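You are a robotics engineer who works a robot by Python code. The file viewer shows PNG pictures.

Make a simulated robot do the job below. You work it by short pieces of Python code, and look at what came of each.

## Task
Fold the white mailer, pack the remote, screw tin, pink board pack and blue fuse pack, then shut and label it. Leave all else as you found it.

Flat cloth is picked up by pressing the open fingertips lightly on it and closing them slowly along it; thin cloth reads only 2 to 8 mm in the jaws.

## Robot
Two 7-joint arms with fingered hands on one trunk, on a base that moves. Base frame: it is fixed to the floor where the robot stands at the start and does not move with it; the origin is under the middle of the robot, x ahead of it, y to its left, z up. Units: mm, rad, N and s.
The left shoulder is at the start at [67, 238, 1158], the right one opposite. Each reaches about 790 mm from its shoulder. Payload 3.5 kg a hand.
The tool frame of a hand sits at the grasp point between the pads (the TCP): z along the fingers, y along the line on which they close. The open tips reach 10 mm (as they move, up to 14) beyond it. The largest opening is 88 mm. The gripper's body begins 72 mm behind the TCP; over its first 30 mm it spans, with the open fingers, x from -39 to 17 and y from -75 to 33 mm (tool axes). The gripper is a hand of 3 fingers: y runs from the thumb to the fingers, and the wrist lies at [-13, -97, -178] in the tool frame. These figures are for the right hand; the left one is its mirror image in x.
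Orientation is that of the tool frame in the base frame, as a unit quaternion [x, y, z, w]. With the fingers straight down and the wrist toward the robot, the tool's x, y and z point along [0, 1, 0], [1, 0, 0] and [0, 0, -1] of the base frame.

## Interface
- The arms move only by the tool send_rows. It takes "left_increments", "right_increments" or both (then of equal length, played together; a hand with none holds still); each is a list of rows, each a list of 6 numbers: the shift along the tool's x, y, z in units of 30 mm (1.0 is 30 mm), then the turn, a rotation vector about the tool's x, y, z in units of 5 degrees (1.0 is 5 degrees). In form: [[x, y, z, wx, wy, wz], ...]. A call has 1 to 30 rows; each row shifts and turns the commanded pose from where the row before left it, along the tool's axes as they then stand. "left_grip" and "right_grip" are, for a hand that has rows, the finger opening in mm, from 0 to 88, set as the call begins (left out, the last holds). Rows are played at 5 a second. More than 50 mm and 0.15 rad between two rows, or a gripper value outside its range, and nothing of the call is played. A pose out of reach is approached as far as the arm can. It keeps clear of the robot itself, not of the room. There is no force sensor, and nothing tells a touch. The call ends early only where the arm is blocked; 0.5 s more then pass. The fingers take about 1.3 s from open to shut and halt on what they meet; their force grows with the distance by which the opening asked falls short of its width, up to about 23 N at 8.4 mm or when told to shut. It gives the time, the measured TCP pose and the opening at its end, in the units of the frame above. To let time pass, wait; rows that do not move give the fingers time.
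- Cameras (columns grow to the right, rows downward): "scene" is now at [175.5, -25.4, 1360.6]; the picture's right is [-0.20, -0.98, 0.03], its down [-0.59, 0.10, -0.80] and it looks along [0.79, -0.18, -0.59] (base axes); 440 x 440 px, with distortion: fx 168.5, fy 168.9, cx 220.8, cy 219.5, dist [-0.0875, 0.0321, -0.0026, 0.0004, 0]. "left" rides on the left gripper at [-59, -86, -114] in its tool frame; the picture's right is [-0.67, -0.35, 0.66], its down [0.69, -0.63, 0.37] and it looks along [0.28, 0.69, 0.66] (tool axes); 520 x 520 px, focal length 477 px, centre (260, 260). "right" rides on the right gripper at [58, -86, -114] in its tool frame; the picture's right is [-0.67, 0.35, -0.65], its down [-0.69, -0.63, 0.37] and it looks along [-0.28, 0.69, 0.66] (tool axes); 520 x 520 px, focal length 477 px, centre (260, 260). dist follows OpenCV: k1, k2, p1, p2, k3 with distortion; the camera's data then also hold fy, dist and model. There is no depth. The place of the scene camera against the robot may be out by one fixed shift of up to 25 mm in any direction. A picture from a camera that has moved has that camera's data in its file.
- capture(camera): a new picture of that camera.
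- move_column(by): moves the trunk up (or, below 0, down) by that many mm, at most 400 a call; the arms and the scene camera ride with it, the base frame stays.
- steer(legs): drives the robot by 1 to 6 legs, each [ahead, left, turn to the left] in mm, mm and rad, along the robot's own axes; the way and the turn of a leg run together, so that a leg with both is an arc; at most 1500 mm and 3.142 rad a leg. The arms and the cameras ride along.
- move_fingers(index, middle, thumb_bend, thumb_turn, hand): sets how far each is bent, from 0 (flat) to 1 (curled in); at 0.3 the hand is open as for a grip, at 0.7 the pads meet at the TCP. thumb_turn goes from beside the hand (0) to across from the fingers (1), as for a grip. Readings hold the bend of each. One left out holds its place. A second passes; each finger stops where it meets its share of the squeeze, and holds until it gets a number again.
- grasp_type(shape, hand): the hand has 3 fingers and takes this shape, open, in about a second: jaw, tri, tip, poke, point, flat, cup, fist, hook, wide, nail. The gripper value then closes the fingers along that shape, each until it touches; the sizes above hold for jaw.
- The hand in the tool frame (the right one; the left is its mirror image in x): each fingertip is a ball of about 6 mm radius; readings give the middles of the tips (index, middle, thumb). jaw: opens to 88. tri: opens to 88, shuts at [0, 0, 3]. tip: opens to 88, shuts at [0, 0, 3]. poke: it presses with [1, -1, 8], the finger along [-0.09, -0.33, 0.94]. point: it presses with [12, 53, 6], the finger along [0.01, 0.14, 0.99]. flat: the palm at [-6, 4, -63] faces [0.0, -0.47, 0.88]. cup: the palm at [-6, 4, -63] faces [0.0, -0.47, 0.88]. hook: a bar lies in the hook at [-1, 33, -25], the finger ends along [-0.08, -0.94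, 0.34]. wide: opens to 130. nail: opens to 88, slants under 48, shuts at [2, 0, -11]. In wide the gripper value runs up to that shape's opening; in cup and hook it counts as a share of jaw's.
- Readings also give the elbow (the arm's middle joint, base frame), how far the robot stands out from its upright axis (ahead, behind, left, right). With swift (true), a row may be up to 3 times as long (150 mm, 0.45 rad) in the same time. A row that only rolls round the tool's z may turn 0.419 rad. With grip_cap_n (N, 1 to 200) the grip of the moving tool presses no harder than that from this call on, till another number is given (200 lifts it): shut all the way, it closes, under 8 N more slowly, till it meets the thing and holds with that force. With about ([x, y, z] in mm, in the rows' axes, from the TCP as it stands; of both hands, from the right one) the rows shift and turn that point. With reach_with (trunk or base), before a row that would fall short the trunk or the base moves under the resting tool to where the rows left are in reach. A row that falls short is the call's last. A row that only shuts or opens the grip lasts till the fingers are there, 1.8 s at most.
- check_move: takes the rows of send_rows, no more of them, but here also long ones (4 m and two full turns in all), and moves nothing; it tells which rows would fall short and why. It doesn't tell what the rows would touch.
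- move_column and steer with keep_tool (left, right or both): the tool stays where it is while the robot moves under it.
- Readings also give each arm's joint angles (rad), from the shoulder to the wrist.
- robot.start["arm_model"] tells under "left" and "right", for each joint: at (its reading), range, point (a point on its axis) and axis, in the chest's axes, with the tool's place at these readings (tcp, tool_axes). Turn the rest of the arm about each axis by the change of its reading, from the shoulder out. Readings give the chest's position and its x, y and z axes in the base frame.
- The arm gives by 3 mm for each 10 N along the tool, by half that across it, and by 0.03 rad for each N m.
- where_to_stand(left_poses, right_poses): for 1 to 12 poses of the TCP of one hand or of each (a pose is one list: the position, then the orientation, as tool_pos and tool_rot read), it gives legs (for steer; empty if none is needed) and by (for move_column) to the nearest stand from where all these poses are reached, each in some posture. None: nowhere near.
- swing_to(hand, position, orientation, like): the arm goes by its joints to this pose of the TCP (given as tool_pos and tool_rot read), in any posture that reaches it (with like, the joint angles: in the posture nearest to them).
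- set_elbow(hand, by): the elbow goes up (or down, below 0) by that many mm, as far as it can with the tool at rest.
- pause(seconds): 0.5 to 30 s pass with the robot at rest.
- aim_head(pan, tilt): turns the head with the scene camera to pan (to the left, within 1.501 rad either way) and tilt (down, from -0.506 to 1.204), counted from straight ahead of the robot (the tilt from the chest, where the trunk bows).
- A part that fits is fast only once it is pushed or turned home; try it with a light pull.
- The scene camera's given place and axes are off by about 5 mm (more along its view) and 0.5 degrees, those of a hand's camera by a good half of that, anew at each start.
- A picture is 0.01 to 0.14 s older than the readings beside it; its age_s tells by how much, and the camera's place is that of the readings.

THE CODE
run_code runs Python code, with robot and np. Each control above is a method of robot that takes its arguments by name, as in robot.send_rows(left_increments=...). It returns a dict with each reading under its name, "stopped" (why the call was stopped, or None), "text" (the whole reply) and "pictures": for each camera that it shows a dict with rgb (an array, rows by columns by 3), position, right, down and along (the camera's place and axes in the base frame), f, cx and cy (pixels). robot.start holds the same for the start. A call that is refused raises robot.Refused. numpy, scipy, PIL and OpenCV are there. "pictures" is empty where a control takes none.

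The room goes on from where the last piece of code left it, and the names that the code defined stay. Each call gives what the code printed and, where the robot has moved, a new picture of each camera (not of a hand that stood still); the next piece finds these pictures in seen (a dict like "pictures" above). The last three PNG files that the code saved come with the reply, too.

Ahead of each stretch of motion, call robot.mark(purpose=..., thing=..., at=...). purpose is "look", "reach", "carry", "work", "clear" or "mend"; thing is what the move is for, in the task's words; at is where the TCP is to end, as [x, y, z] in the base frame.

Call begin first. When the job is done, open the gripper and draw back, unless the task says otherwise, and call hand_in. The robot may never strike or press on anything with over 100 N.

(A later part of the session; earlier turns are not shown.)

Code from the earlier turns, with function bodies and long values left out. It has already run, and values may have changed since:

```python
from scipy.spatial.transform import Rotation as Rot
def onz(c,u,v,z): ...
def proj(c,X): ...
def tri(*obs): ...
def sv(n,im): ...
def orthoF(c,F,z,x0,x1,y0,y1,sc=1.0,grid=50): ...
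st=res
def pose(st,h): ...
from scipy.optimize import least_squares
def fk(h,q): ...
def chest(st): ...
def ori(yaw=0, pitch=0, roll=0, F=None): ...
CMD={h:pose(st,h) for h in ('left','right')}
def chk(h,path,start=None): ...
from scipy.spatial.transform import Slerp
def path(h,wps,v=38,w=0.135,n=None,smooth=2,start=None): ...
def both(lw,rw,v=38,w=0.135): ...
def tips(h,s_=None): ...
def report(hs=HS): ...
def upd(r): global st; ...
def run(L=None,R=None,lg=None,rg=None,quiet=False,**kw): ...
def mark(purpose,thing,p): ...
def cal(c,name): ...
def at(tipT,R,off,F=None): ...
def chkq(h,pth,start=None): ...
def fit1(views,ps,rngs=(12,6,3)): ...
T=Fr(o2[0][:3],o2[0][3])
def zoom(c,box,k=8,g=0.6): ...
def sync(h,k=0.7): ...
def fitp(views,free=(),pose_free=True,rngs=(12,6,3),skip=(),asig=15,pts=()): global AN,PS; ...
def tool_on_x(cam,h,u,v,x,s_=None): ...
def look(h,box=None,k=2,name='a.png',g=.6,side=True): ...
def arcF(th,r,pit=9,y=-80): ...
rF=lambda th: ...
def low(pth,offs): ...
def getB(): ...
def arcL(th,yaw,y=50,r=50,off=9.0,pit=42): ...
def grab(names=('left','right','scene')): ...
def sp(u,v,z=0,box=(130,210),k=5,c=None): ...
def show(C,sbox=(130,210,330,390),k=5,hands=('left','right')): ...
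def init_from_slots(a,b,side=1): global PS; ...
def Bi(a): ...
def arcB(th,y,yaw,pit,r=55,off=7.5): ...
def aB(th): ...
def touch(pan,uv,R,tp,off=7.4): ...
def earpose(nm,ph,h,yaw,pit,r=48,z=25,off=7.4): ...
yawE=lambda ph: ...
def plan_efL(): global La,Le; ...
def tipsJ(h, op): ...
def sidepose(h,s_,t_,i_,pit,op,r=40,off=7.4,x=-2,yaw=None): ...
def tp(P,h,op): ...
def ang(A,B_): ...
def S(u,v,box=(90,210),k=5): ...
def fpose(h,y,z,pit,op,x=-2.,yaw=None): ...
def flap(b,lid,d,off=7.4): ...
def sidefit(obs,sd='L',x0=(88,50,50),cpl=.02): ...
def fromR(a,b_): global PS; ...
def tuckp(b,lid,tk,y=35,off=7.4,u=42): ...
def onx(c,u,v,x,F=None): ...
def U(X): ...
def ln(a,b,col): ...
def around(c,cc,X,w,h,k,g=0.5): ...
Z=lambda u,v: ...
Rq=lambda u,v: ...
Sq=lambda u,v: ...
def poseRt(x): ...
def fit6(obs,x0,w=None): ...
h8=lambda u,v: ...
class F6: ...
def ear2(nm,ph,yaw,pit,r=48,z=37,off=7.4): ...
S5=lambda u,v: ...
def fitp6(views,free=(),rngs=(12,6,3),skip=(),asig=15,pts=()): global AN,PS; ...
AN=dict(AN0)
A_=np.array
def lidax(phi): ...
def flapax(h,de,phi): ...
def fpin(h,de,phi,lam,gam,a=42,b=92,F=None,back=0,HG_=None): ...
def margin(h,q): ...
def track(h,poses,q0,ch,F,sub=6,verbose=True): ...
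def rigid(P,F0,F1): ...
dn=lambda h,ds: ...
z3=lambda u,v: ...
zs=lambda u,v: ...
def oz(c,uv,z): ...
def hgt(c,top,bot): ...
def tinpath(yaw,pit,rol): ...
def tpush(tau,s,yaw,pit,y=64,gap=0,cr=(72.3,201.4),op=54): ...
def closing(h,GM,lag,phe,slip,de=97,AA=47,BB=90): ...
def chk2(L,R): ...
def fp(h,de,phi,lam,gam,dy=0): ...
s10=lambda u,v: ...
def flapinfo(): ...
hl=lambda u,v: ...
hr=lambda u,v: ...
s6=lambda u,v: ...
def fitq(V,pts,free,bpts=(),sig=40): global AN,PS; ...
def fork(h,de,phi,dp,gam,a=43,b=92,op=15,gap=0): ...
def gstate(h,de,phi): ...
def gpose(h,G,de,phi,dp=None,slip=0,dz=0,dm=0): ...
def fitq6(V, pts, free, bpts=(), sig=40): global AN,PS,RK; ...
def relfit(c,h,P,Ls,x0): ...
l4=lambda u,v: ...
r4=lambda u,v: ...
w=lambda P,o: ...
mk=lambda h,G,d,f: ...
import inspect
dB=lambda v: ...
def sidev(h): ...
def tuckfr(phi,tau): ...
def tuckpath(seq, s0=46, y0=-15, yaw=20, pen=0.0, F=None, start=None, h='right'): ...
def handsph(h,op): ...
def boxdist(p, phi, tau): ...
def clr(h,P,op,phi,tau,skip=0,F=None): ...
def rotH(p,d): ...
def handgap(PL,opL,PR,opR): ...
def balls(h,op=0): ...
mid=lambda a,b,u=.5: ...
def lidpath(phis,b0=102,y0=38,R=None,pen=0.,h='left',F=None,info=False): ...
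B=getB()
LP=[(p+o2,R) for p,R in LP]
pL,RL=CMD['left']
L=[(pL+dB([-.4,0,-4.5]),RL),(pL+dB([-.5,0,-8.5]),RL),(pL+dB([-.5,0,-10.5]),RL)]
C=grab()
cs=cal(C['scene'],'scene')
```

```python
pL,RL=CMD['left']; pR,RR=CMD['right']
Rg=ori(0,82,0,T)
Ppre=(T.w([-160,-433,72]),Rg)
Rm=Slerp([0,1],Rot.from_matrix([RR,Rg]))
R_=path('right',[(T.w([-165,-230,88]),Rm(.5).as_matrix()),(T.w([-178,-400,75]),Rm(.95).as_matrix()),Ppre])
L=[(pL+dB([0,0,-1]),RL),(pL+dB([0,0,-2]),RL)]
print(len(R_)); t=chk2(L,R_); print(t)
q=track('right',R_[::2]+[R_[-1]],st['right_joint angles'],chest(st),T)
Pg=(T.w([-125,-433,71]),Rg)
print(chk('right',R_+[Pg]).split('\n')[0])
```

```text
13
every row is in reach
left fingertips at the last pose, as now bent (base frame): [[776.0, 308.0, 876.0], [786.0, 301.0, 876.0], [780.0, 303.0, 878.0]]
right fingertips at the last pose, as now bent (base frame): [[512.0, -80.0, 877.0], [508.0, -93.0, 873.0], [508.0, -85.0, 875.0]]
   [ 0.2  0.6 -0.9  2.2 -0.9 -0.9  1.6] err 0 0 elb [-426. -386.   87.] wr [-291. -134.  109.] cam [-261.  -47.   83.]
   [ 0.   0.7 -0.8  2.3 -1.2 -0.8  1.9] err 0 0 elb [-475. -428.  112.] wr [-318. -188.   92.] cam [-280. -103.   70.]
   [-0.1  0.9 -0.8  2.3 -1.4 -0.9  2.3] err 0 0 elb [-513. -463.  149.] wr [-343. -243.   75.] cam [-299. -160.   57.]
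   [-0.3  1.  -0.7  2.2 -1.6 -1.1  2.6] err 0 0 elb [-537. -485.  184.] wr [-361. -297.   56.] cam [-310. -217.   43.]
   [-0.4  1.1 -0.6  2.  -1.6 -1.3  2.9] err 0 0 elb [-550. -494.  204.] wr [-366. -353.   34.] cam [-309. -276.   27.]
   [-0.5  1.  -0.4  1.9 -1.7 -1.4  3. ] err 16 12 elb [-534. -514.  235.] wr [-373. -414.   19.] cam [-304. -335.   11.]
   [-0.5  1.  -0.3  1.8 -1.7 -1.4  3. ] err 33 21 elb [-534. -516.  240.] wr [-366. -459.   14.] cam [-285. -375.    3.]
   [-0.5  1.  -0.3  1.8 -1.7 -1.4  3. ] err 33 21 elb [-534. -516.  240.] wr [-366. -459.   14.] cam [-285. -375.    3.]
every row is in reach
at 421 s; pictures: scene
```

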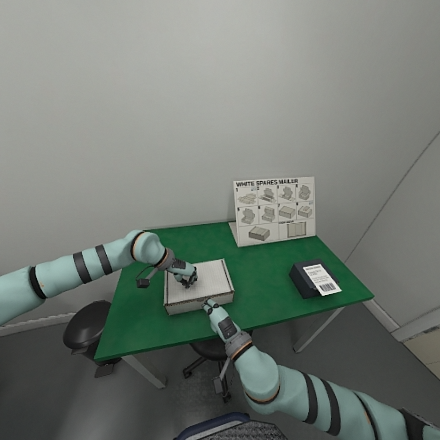

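```python
Pp=(B.w([-48,-20,95]),ori(0,65,0,B))
back=path('right',[(T.w([-135,-433,110]),ori(0,80,0,T)),(T.w([-110,-200,140]),ori(0,75,0,T)),Pp],start=Pg,v=48,w=.148)
print(len(R_)+1+len(back)); print(chk('right',R_+[Pg]+back).split('\n')[0])
mark('reach','label',Ppre[0])
r=run(L,R_,rg=32)
C=grab(); V=[(C['scene'],'scene'),(C['left'],'left'),(C['right'],'right')]
sv('z.png',np.array(zoom(C['scene'],(270,240,370,340),10)))
```

```text
25
right hand would fall short: row 22 (row 22: the arm would meet the robot's body; short by 16.0 mm and 0.017 rad; another posture of the arm reaches the last pose; with reach_with the robot looks for a place from which the rows are in reach)
t 427.3
left T [-13.3  19.6  77.6] err [-0.9 -2.6 -1.3] [ 0.1  0.  -0.3] open 0.0 wide [0.72, 0.72, 0.73, 1.0] 
   tips [[-5.1, -2.8, 2.0], [7.2, 1.4, 1.9], [-0.3, 1.0, -0.1]] -> [[-18.3, 22.5, 75.6], [-6.1, 18.1, 75.7], [-13.6, 18.6, 77.7]] 
   q [1.33, 0.73, -1.26, 1.5, -1.64, 1.06, 2.15] elbow [-167.1  354.4  299.8]
right T [-161.5 -432.    72.6] err [-1.5  1.   0.6] [0.2 0.  0.1] open 31.7 wide [0.55, 0.55, 0.55, 1.0] 
   tips [[5.0, 22.2, 3.0], [-8.9, 21.0, 3.0], [0.1, -23.4, 2.3]] -> [[-155.4, -427.1, 94.2], [-155.6, -441.0, 92.9], [-162.5, -431.9, 49.1]] 
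   q [-0.42, 0.32, 0.28, 1.75, -0.19, 0.96, 0.21] elbow [-602.  -342.2  101.1]
at 427 s; pictures: scene, right, z.png
```

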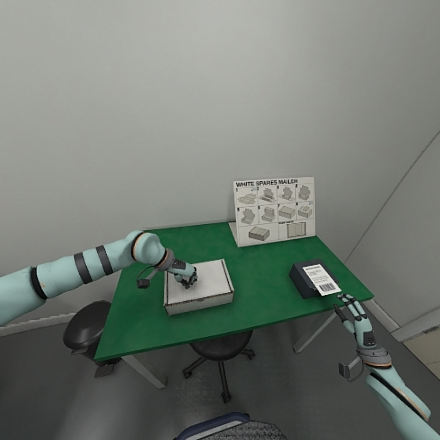

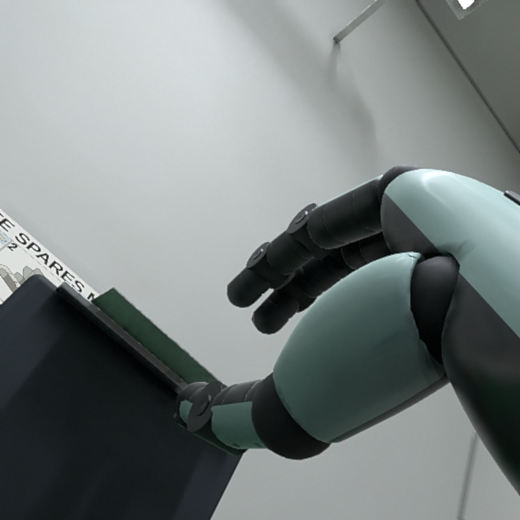

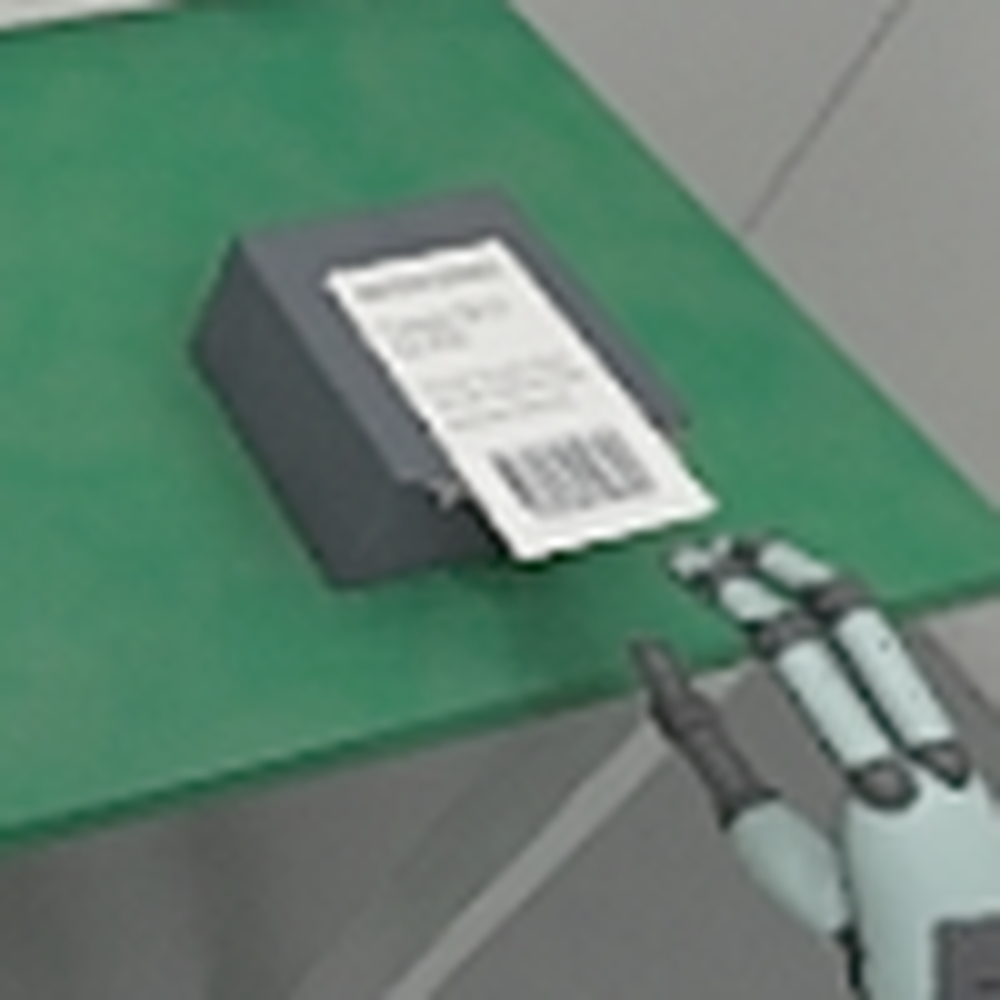

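```python
cs=cal(C['scene'],'scene'); cr_=cal(C['right'],'right')
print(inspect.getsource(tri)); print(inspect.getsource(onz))
sv('z.png',np.array(zoom(C['right'],(20,250,260,470),5)))
z10=lambda u,v:(270+u/10-.5,240+v/10-.5)
try:
    X=tri([cs,cr_],[z10(521,561),(111.5,287.5)]); print(X)
except Exception as e: print(e)
for uv in [z10(521,561),z10(718,506),z10(329,274),z10(497,239)]:
    print([T.l(np.ravel(onz(cs,uv,T.o[2]+z))).round(1) for z in (70,)])
```

```text
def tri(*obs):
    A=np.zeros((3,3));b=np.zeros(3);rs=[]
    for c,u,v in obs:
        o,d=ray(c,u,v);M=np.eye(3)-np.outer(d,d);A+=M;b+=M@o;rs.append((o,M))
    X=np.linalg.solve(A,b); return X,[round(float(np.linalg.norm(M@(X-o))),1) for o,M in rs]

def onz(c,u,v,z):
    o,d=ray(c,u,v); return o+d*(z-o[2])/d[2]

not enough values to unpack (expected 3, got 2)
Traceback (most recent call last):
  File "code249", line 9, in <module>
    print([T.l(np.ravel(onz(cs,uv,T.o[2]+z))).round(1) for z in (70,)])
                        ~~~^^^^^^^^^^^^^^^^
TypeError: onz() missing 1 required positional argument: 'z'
at 427 s; pictures: z.png
```

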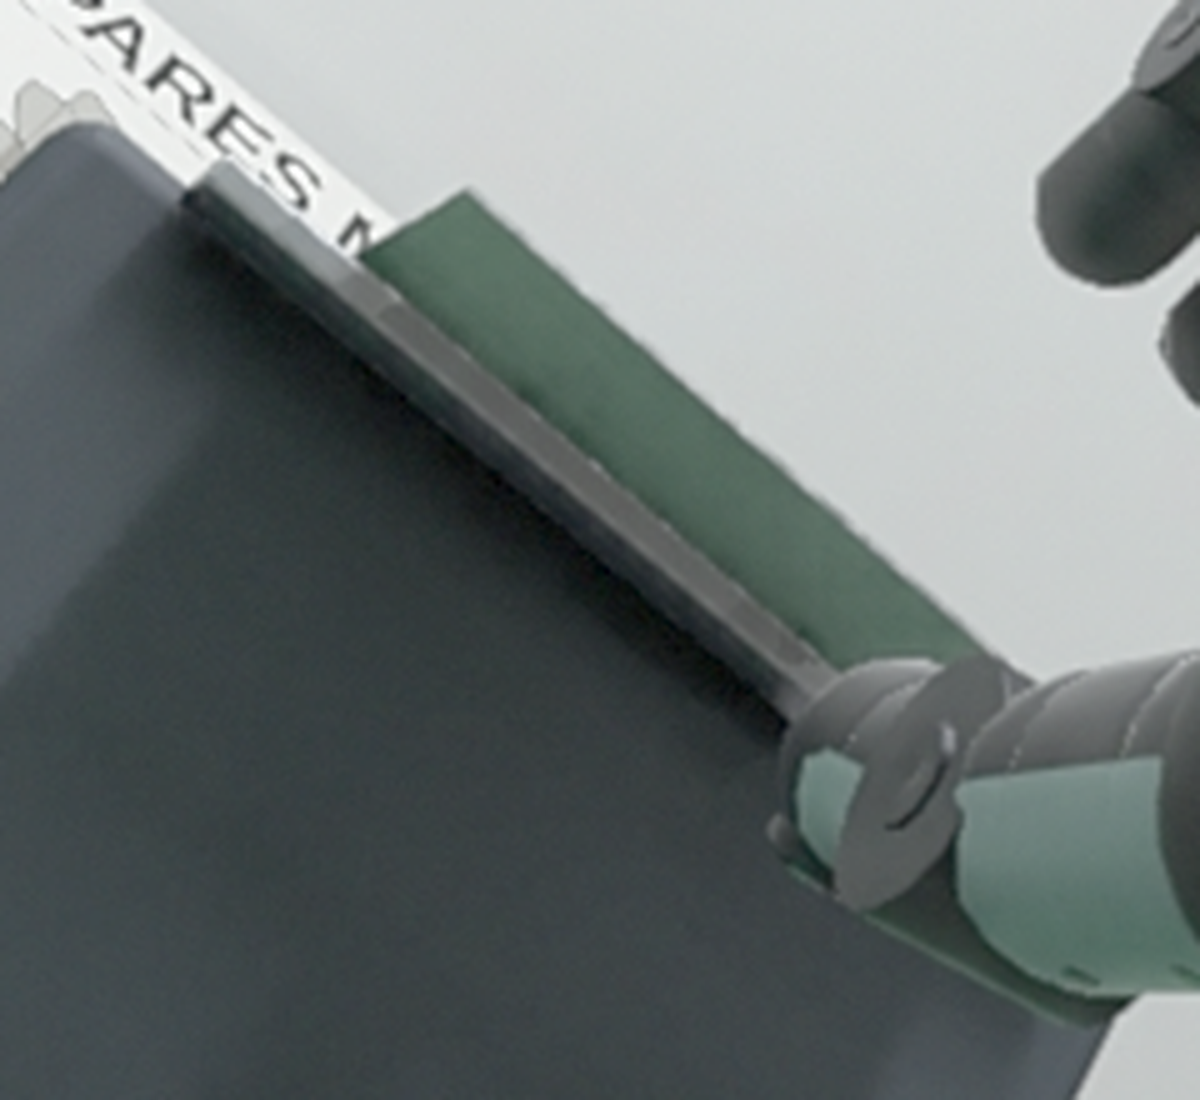

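```python
z5=lambda u,v:(20+u/5-.5,250+v/5-.5)
X,e_=tri((cs,*z10(521,561)),(cr_,*z5(468,187))); print(T.l(X),e_)
zl=T.l(X)[2]
for uv in [z10(521,561),z10(718,506),z10(329,274),z10(497,239)]:
    print(T.l(onz(cs,*uv,T.o[2]+zl)).round(1))
for uv in [z5(468,187),z5(1030,680),z5(358,256),z5(228,160),z5(835,675)]:
    print('r',T.l(onz(cr_,*uv,T.o[2]+zl)).round(1))
X,e_=tri((cs,*z10(398,478)),(cr_,*z5(88,125))); print('disp corner',T.l(X),e_)
X,e_=tri((cs,*z10(438,492)),(cr_,*z5(228,162))); print('bar',T.l(X),e_)
print(T.l(CMD['right'][0]))
```

```text
[-133.3 -394.9   70.6] [0.6, 0.6]
[-133.2 -394.2   70.6]
[-131.1 -472.9   70.6]
[ -17.5 -397.4   70.6]
[ -16.6 -471.7   70.6]
r [-134.1 -395.3   70.6]
r [-134.  -450.    70.6]
r [-111.9 -395.4   70.6]
r [-109.8 -384.    70.6]
r [-109.7 -446.4   70.6]
disp corner [ -97.5 -374.4   69.7] [1.1, 1.1]
bar [-105.9 -383.4   71.3] [1.1, 1.1]
[-160. -433.   72.]
at 427 s; pictures: none, as the robot has not moved
```

```python
for yw in (0,8,15,22):
    Pg=(T.w([-127,-433,70.3]),ori(yw,84,0,T))
    app=path('right',[Pg])
    Pp=(B.w([-50,-20,92]),ori(yw,66,0,B))
    back=path('right',[(T.w([-118,-433,125]),ori(yw,84,0,T)),(T.w([-90,-230,160]),ori(yw+5,84,0,T)),(B.w([-50,-20,140]),ori(yw,84,0,B)),Pp],start=Pg,v=48,w=.148)
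    print(yw,len(app),len(back),chk('right',app+back).split('\n')[0])
    q=track('right',app+back,st['right_joint angles'],chest(st),T,verbose=False); print(q.round(2))
```

```text
0 2 13 every row is in reach
[-0.2 -0.4 -0.4  1.8  0.4  0.2 -1. ]
8 3 13 every row is in reach
[-0.2 -0.3 -0.3  1.9 -0.3  0.1 -0.1]
15 3 13 every row is in reach
[-0.1 -0.1 -0.4  1.9 -0.3  0.1  0.1]
22 4 13 every row is in reach
[-0.   0.  -0.4  1.9 -0.3  0.   0.3]
at 427 s; pictures: scene
```

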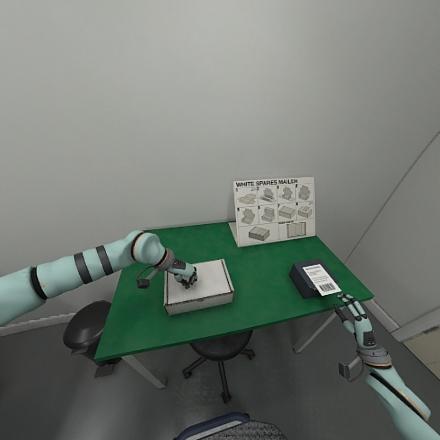

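```python
Pg=(T.w([-127,-432.5,70.3]),ori(0,86,0,T))
pR,RR=CMD['right']
app=[mid(CMD['right'],Pg,.45),mid(CMD['right'],Pg,.85),Pg]
print(chk('right',app).split('\n')[0])
mark('reach','label',Pg[0])
r=run(None,app)
C=grab()
sv('z.png',np.array(zoom(C['right'],(100,220,340,460),4)))
cr_=cal(C['right'],'right'); print(proj(cr_,A_([T.w([-134,-395.3,70.6]),T.w([-109.8,-384,70.6])])))
```

```text
every row is in reach
t 428.2
right T [-129.  -431.    70.4] err [-2.   1.5  0.1] [0.  0.2 0.1] open 31.7 wide [0.55, 0.55, 0.55, 1.0] 
   tips [[5.0, 22.2, 3.0], [-8.9, 21.0, 3.0], [0.1, -23.4, 2.3]] -> [[-124.4, -426.0, 92.3], [-124.4, -439.9, 91.1], [-128.4, -430.9, 46.9]] 
   q [-0.29, 0.32, 0.28, 1.64, -0.22, 1.03, 0.16] elbow [-564.7 -343.6   83.2]
[[163.7 257.9]
 [100.7 257.7]]
at 428 s; pictures: scene, right, z.png
```

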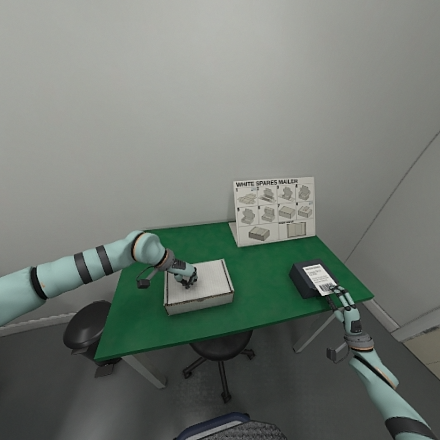

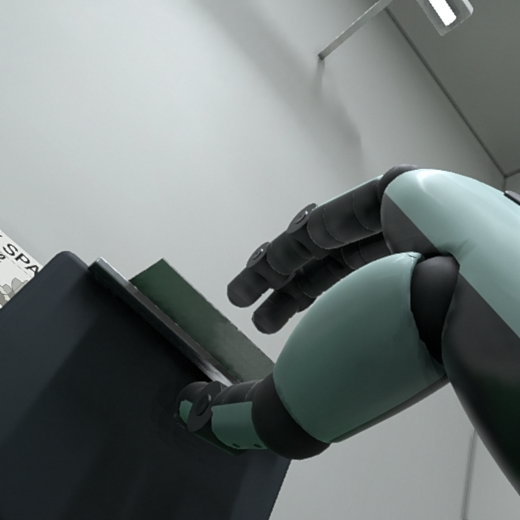

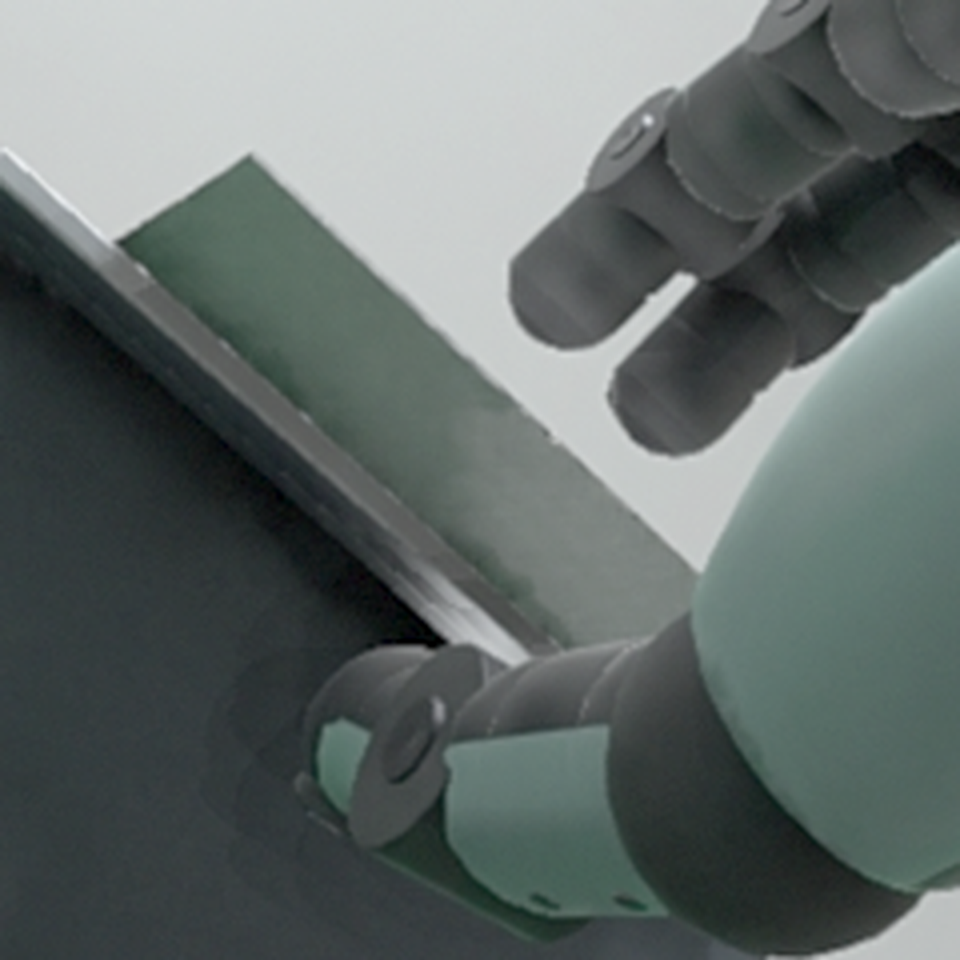

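```python
Pg2=(T.w([-124.5,-432.5,70.3]),Pg[1])
mark('work','label',Pg2[0])
r=run(None,[Pg2]*4,rg=0,grip_cap_n=10)
C=grab()
sv('z.png',np.hstack([np.array(zoom(C['right'],(100,220,340,460),3)),np.array(zoom(C['scene'],(285,245,357,317),10))]))
```

```text
t 429.5
right T [-125.7 -431.8   72.1] err [-1.2  0.7  1.8] [-0.  -0.1  0.1] open 2.5 wide [0.67, 0.68, 0.66, 1.0] 
   tips [[4.6, 6.9, 4.0], [-9.2, 7.3, 3.8], [1.7, -9.0, 3.4]] -> [[-121.3, -427.2, 78.7], [-121.4, -441.0, 79.1], [-122.9, -430.1, 62.9]] 
   q [-0.28, 0.32, 0.28, 1.63, -0.22, 1.03, 0.15] elbow [-561.8 -342.2   82.3]
at 429 s; pictures: scene, right, z.png
```

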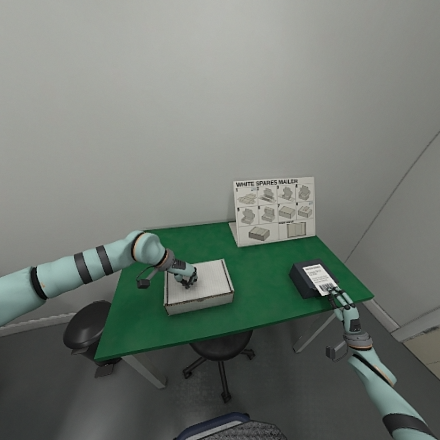

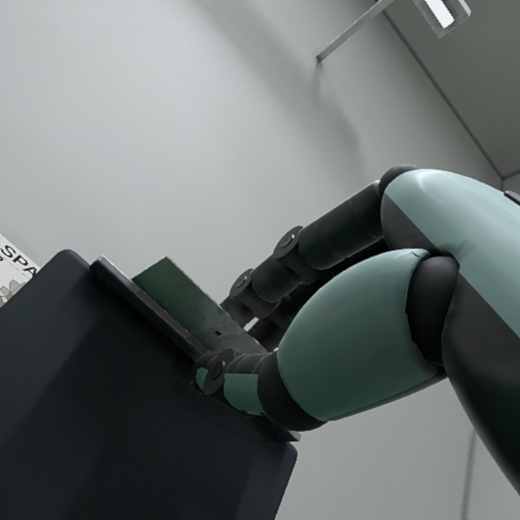

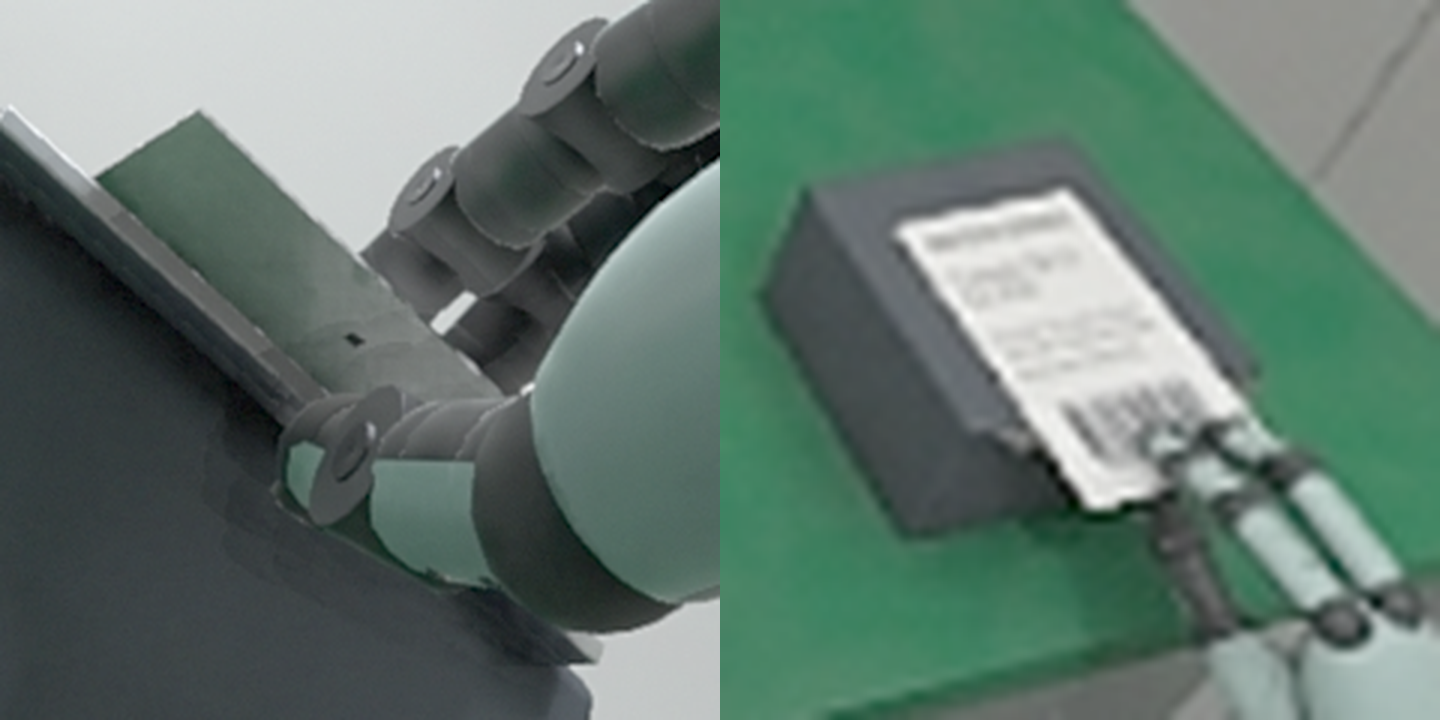

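```python
pR,RR=CMD['right']
dT=lambda v:T.R@A_(v,float)
R_=[(pR,RR),(pR+dT([0,0,3]),RR),(pR+dT([-1,0,9]),RR),(pR+dT([-3,0,16]),RR),(pR+dT([-4,0,20]),RR)]
mark('carry','label',R_[-1][0])
r=run(None,R_)
C=grab()
sv('z.png',np.hstack([np.array(zoom(C['right'],(60,220,300,460),3)),np.array(zoom(C['scene'],(285,245,357,317),10))]))
```

```text
t 430.8
right T [-130.3 -431.6   90.3] err [-1.8  0.9  0. ] [0.  0.1 0. ] open 0.1 wide [0.7, 0.7, 0.71, 1.0] 
   tips [[5.4, 3.2, 4.0], [-8.5, 5.1, 3.1], [0.0, -4.2, 1.7]] -> [[-126.1, -426.2, 93.2], [-126.8, -440.1, 95.2], [-128.9, -431.6, 86.0]] 
   q [-0.32, 0.32, 0.29, 1.72, -0.19, 0.96, 0.19] elbow [-572.2 -345.9   86.8]
at 431 s; pictures: scene, right, z.png
```

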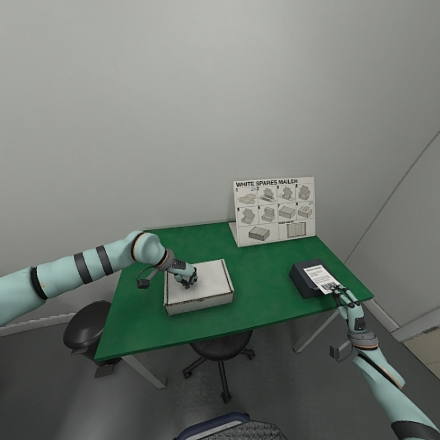

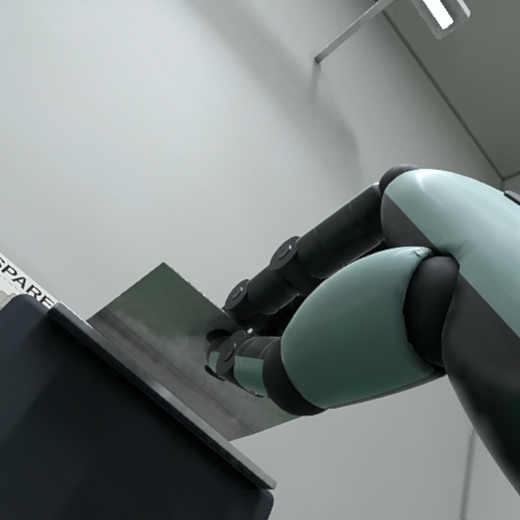

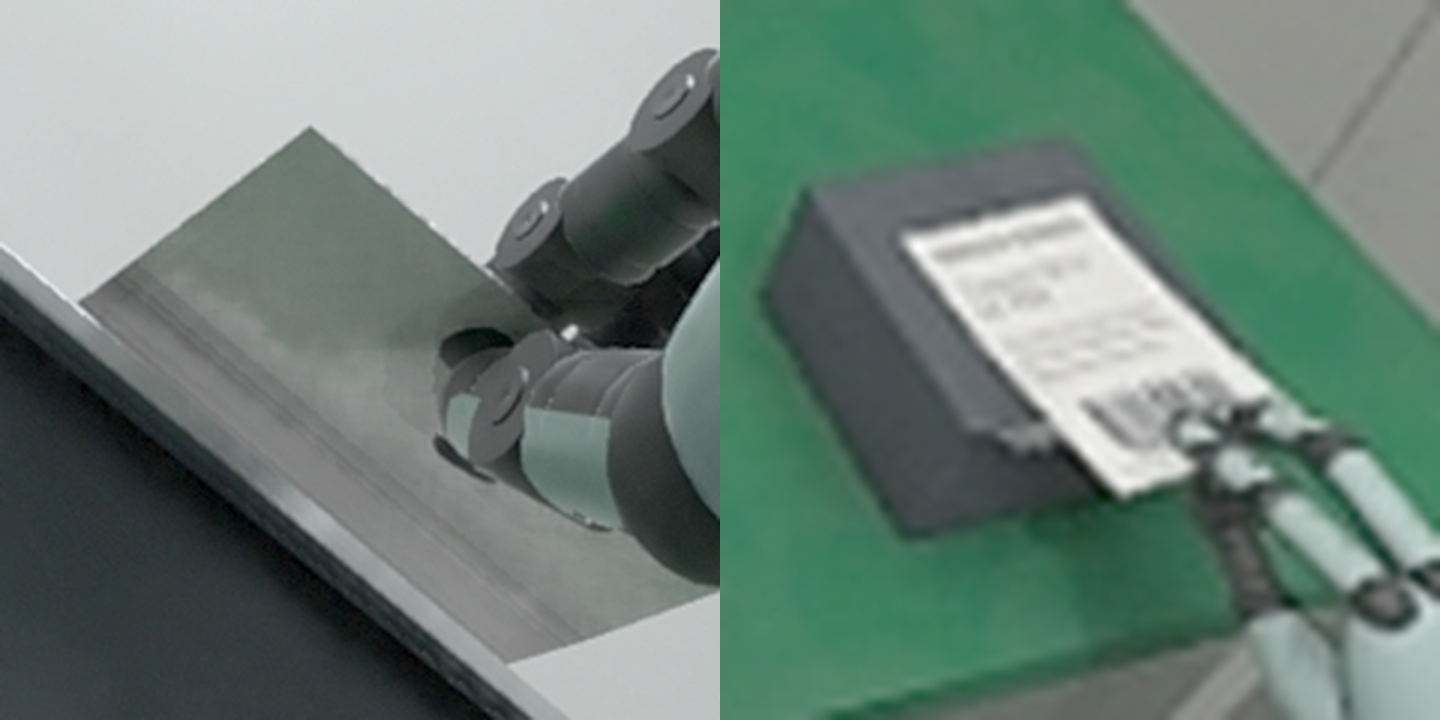

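```python
LW,LL=76.2,114.3
LC=A_([[-LL/2,LW/2,0],[-LL/2,-LW/2,0],[LL/2,LW/2,0],[LL/2,-LW/2,0]])  # NL,NR,FL,FR
def fitlab(obs,edges,x0,F=None,pr=True):
    # obs: (cam,corner,uv,w); edges: (cam,c1,c2,uv,w)
    F=F or T
    def un(x): 
        R=Rot.from_euler('zyx',x[3:],degrees=True).as_matrix(); return A_([F.w(x[:3]+R@c) for c in LC]),R
    def f(x):
        Pw,_=un(x); r=[]
        for c,k,uv,w in obs: r+=list((proj(c,Pw[k])[0]-uv)*w)
        for c,a,b,uv,w in edges:
            ua=proj(c,Pw[a])[0]; ub=proj(c,Pw[a]+.5*(Pw[b]-Pw[a]))[0]; d=(ub-ua)/np.linalg.norm(ub-ua); r.append(w*((uv[0]-ua[0])*d[1]-(uv[1]-ua[1])*d[0]))
        return A_(r)
    s=least_squares(f,x0,loss='soft_l1'); Pw,R=un(s.x)
    if pr: print('res',f(s.x).round(1),'\ncentre/yaw,pitch,roll',s.x.round(1),'\n',np.round([F.l(p) for p in Pw],1).tolist())
    return s.x,Pw,F.R@R
cs=cal(C['scene'],'scene'); cr_=cal(C['right'],'right')
zs=lambda u,v:(285+(u-720)/10-.5,245+v/10-.5); zr=lambda u,v:(60+u/3-.5,220+v/3-.5)
x,Pw,Rl=fitlab([(cs,0,zs(1122,500),1.5),(cs,2,zs(900,237),1.5),(cs,3,zs(1088,196),1.5),(cr_,0,zr(310,126),.5)],
  [(cr_,0,2,zr(80,302),.5),(cr_,0,1,zr(490,275),.5),(cr_,1,3,zr(510,662),.5),(cr_,1,3,zr(718,592),.5)],A_([-80,-433,80,0,10,0.]))
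p,R=pose(st,'right'); print('in tool',((Pw-p)@R).round(1))
```

```text
res [ 0.7 -1.   1.4  0.6  0.1  0.5 -0.  -0.1  0.1  0.4  0.6 -0.2] 
centre/yaw,pitch,roll [ -81.5 -434.2   81.6   -0.3    9.2   -3.2] 
 [[-137.8, -395.4, 88.6], [-138.1, -471.5, 92.9], [-24.9, -396.9, 70.4], [-25.3, -473.0, 74.7]]
in tool [[ 36.3  -2.2  -7.3]
 [-39.8   2.1  -8. ]
 [ 34.7 -12.3 106.5]
 [-41.4  -8.  105.8]]
at 431 s; pictures: none, as the robot has not moved
```

```python
pL,RL=CMD['left']; pR,RR=CMD['right']
def rotF(F,ax,d): return F.R@Rot.from_euler(ax,d,degrees=True).as_matrix()@F.R.T
Rc=rotF(B,'x',3)@ori(0,86,0,B)
Ph=(B.w([-51,-18,116]),Rc)
R_=path('right',[(T.w([-122,-422,122]),mid(CMD['right'],Ph,.15)[1]),(T.w([-80,-230,140]),rotF(T,'z',6)@mid(CMD['right'],Ph,.6)[1]),Ph],v=36)
L=[CMD['left']]*2+path('left',[(pL+dB([2,1,12]),RL),(B.w([48,62,100]),RL)],v=20)
print(len(R_),len(L)); t=chk2(L,R_); print(t.split('\n')[0])
if t.startswith('every'):
    mark('carry','label',Ph[0])
    r=run(L,R_)
    C=grab(); V=[(C['scene'],'scene'),(C['left'],'left'),(C['right'],'right')]
    show(C,(110,200,290,350),6)
```

```text
14 8
every row is in reach
t 435.9
left T [52.3 46.3 96. ] err [-0.5 -3.1 -4. ] [ 0.1  0.2 -0.3] open 0.0 wide [0.72, 0.72, 0.73, 1.0] 
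   tips [[-5.1, -2.5, 2.4], [7.2, 1.4, 1.9], [-0.3, 1.0, -0.1]] -> [[47.2, 48.9, 93.6], [59.5, 44.8, 94.1], [52.0, 45.3, 96.1]] 
   q [1.4, 0.66, -1.23, 1.17, -1.52, 1.23, 1.83] elbow [-160.8  323.7  310.1]
right T [-42.2 -32.5 115.8] err [ 1.1  1.4 -0.2] [0.2 0.1 0.2] open 0.1 wide [0.7, 0.7, 0.71, 1.0] 
   tips [[6.0, 3.2, 4.3], [-8.5, 5.1, 3.1], [0.0, -4.2, 1.7]] -> [[-38.0, -26.5, 119.0], [-38.5, -41.2, 120.2], [-40.9, -32.3, 111.5]] 
   q [0.3, 0.23, -0.91, 1.67, 0.82, 1.28, -1.53] elbow [-392.6 -284.7   56.9]
Traceback (most recent call last):
  File "code256", line 12, in <module>
    show(C,(110,200,290,350),6)
    ~~~~^^^^^^^^^^^^^^^^^^^^^^^
  File "code45", line 12, in show
    sv('s.png',overlay(cal(C['scene'],'scene'),pn,k,sbox,extra=ex))
                       ~~~^^^^^^^^^^^^^^^^^^^^
  File "code13", line 59, in cal
    return adj(c,MOUNT[name])
  File "code10", line 87, in adj
    c2=dict(c); M=Rc(c); c2['position']=c['position']+M@dv[:3]; M=M@Rot.from_rotvec(dv[3:6]).as_matrix()
                  ~~^^^
TypeError: 'numpy.ndarray' object is not callable
at 436 s; pictures: scene, right, left
```

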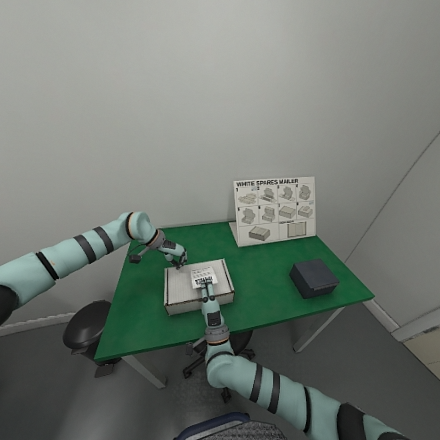

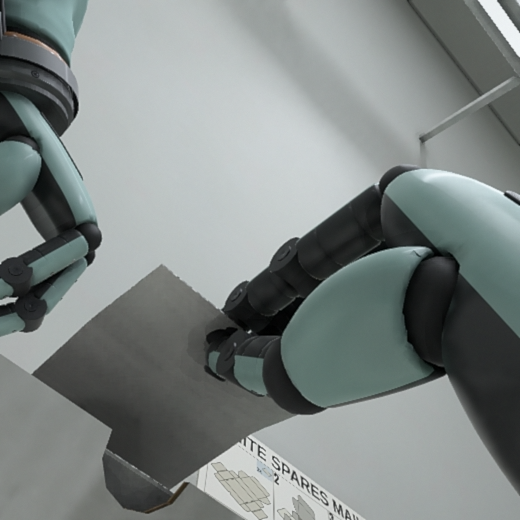

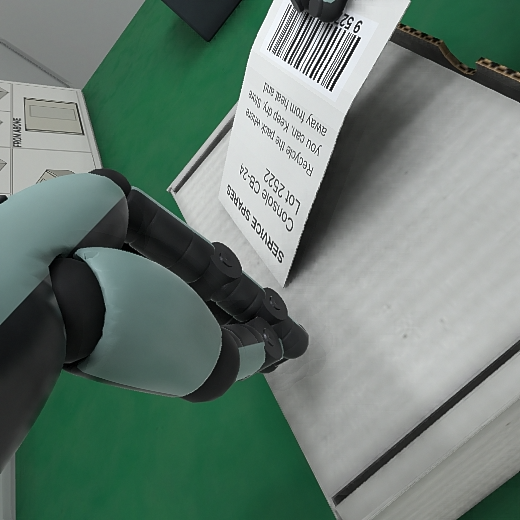

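```python
Rcar=Rc
def Rc(c): return np.c_[A_(c['right']),A_(c['down']),A_(c['along'])]
show(C,(110,200,290,350),6)
sv('z.png',np.array(zoom(C['left'],(150,0,450,320),4)))
sv('s.png',np.array(zoom(C['scene'],(155,245,245,320),12)))
```

```text
at 436 s; pictures: h.png, z.png, s.png
```

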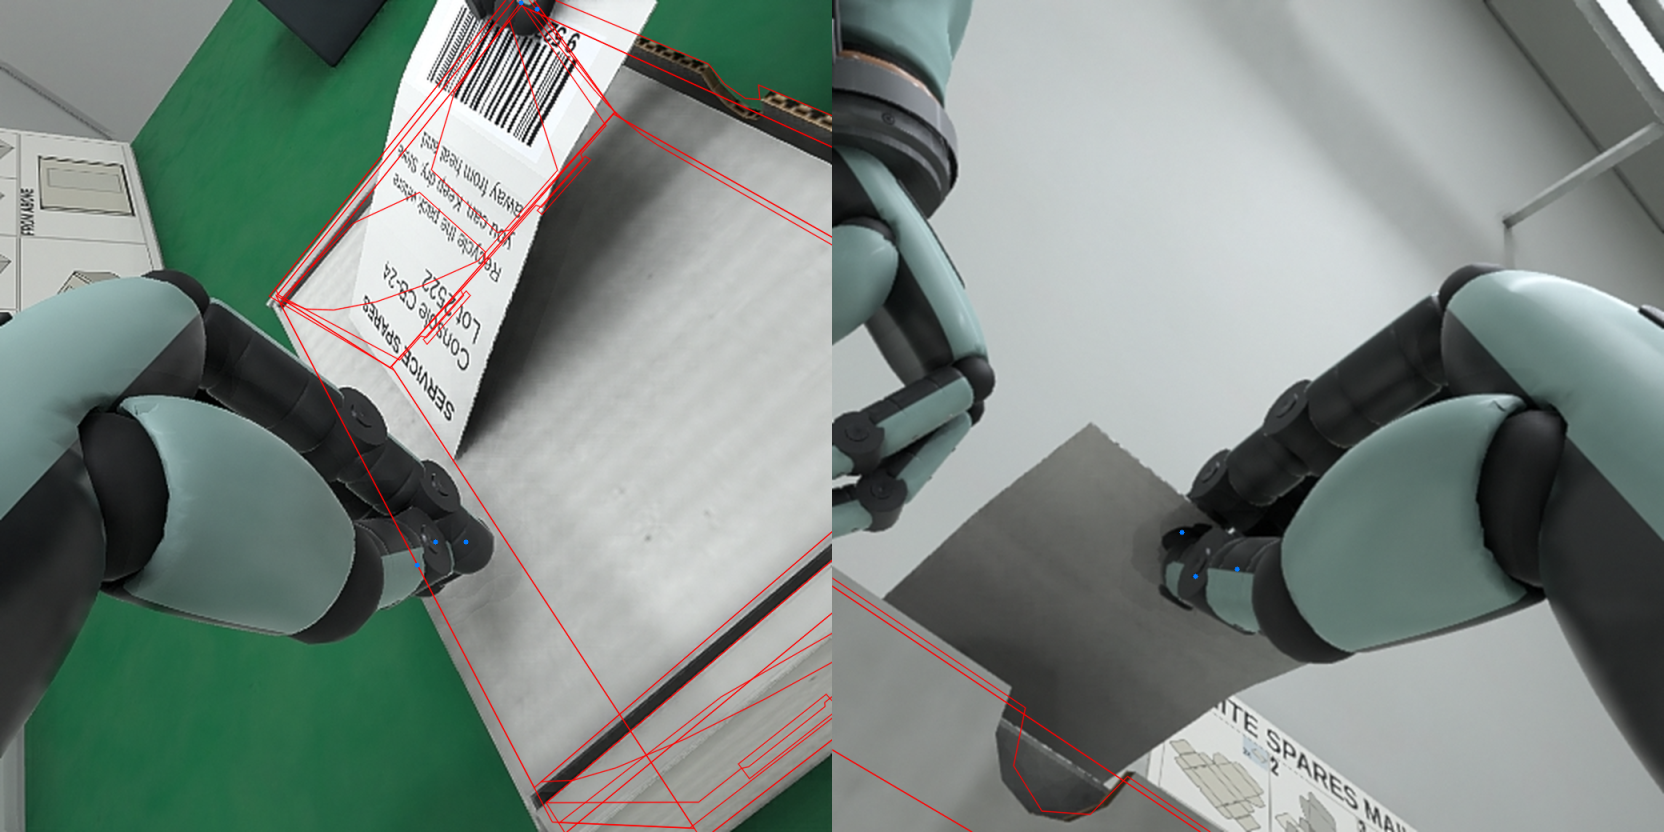

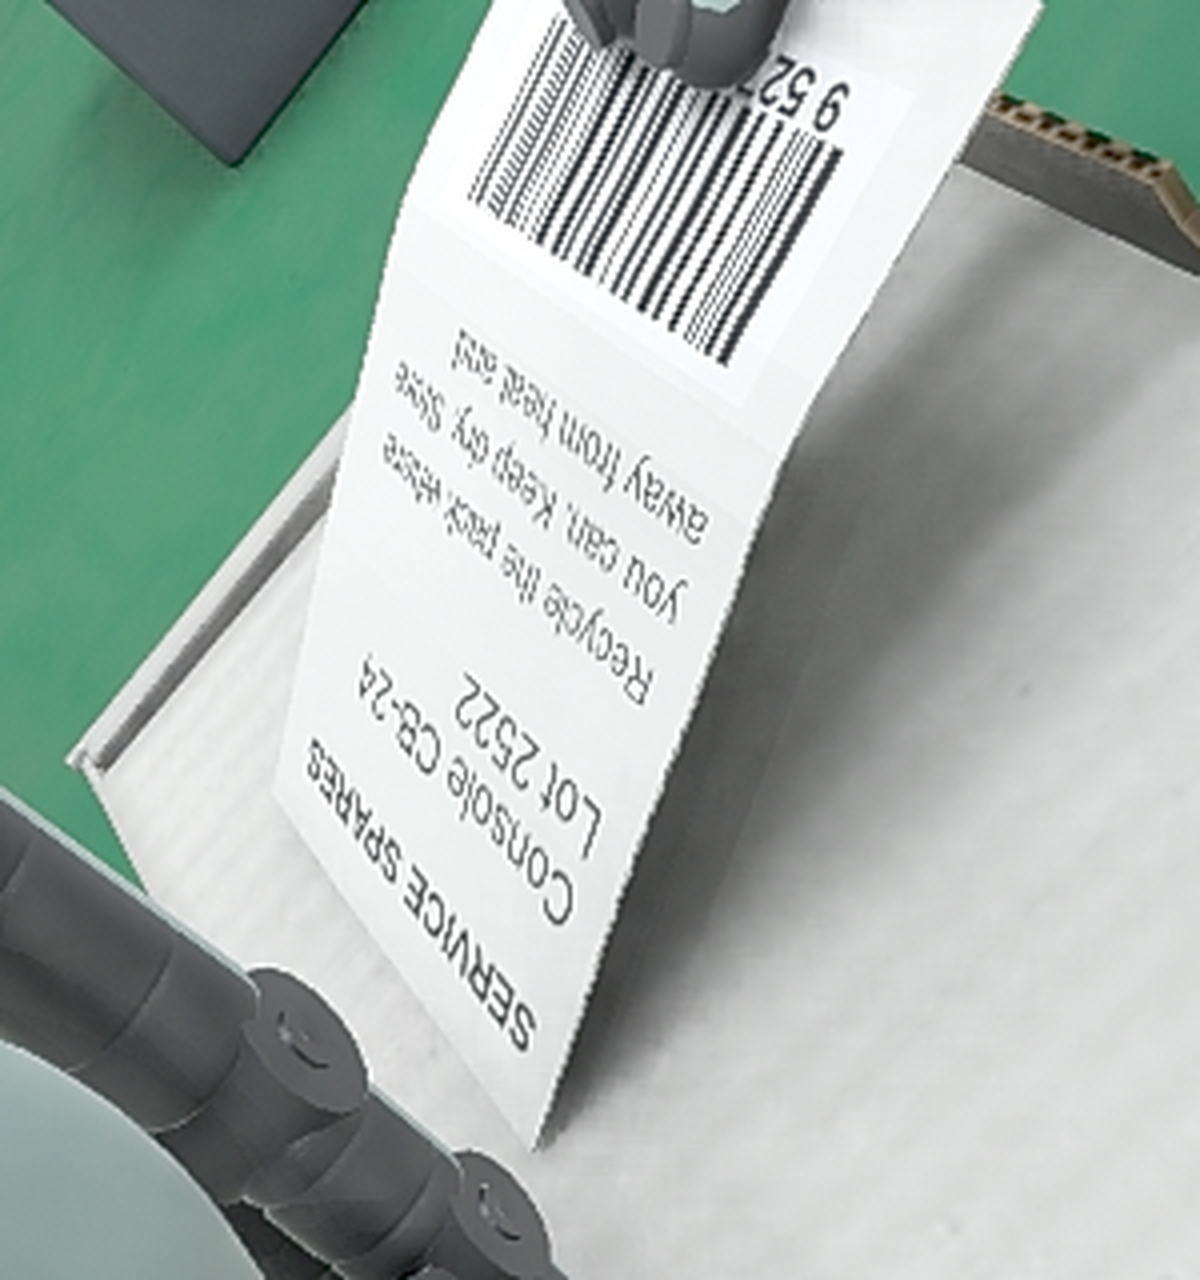

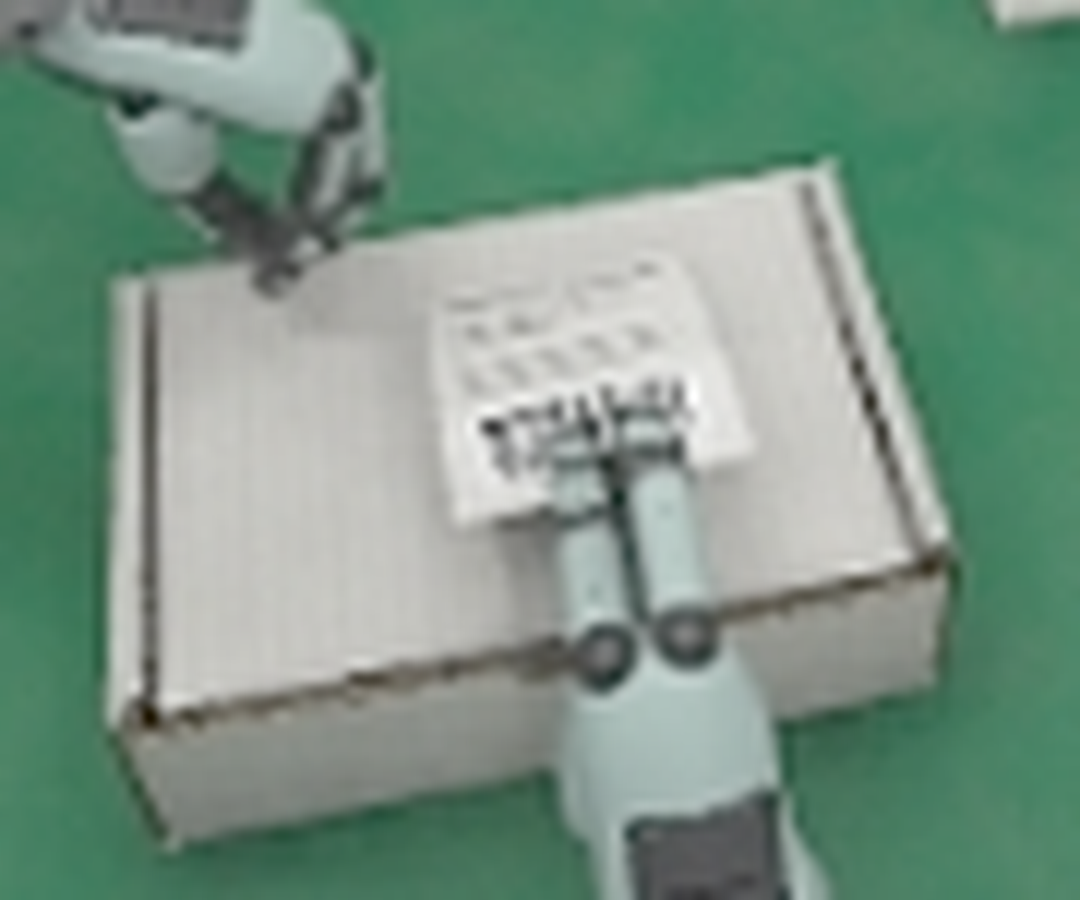

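```python
cs=cal(C['scene'],'scene'); cl_=cal(C['left'],'left'); cr_=cal(C['right'],'right')
s12=lambda u,v:(155+u/12-.5,245+v/12-.5); z4=lambda u,v:(150+u/4-.5,v/4-.5)
AN['lid']=90
pts=[(1,'lid',3,hl(535,808)),(1,'lid',0,z4(103,775))]
bp=[(0,[68,109,71],s12(117,282)),(0,[68,-109,71],s12(829,162)),(0,[-68,109,71],s12(110,725)),(0,[-68,-109,71],s12(955,555)),(0,[-69,107,-1],s12(170,846)),(0,[-69,-107,-1],s12(935,685)),(1,[68,-109,71],z4(72,760))]
fitq(V,pts,[],bp); B=getB()
for nm,a,b in [('FL',s12(432,305),z4(538,1150)),('FR',s12(680,252),z4(275,795)),('NL',s12(458,528),z4(1045,3))]:
    X,e_=tri((cs,*a),(cl_,*b)); print(nm,B.l(X).round(1),e_,'| on lid: left',B.l(onz(cl_,*b,B.o[2]+70.3)).round(1),'scene',B.l(onz(cs,*a,B.o[2]+70.3)).round(1))
X,e_=tri((cs,*s12(458,528)),(cr_,*hr(1092,423))); print('NL',B.l(X).round(1),e_)
X,e_=tri((cl_,*z4(800,425)),(cr_,*hr(975,515))); print('kinkL',B.l(X).round(1),e_)
print('NR',B.l(onz(cs,*s12(757,453),B.o[2]+116)).round(1))
print(B.l(pose(st,'right')[0]),B.l(CMD['right'][0]))
sv('o.png',np.hstack([np.array(orthoF(cl_,B,70.3,-80,80,-120,120,sc=3.5,grid=20)),np.array(orthoF(cs,B,70.3,-80,80,-120,120,sc=3.5,grid=20))]))
```

```text
[[0.3, -2.3], [-0.5, 0.1], [-0.8, -0.4], [-0.5, -0.3], [-0.7, -1.0], [-0.1, -1.4], [-0.7, 0.4], [-0.7, -0.1], [-0.5, -2.3]]
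pose [  8.1 -12.8   0. ] yaw 2.35 {}
FL [43.6 17.  65.4] [0.2, 0.2] | on lid: left [42.1 21.2 70.3] scene [39.7 17.  70.3]
FR [ 45.1 -58.   68.6] [0.5, 0.5] | on lid: left [ 45.  -56.1  70.3] scene [ 43.2 -57.6  70.3]
NL [-59.8  17.2 112.5] [0.5, 0.5] | on lid: left [-81.4 -40.1  70.3] scene [-34.   17.9  70.3]
NL [-61.6  18.7 115. ] [1.3, 1.3]
kinkL [-24.8  19.9 105.3] [0.6, 0.6]
NR [-57.9 -57.4 116. ]
[-51.1 -17.6 115.8] [-52.3 -19.  116. ]
at 436 s; pictures: o.png
```

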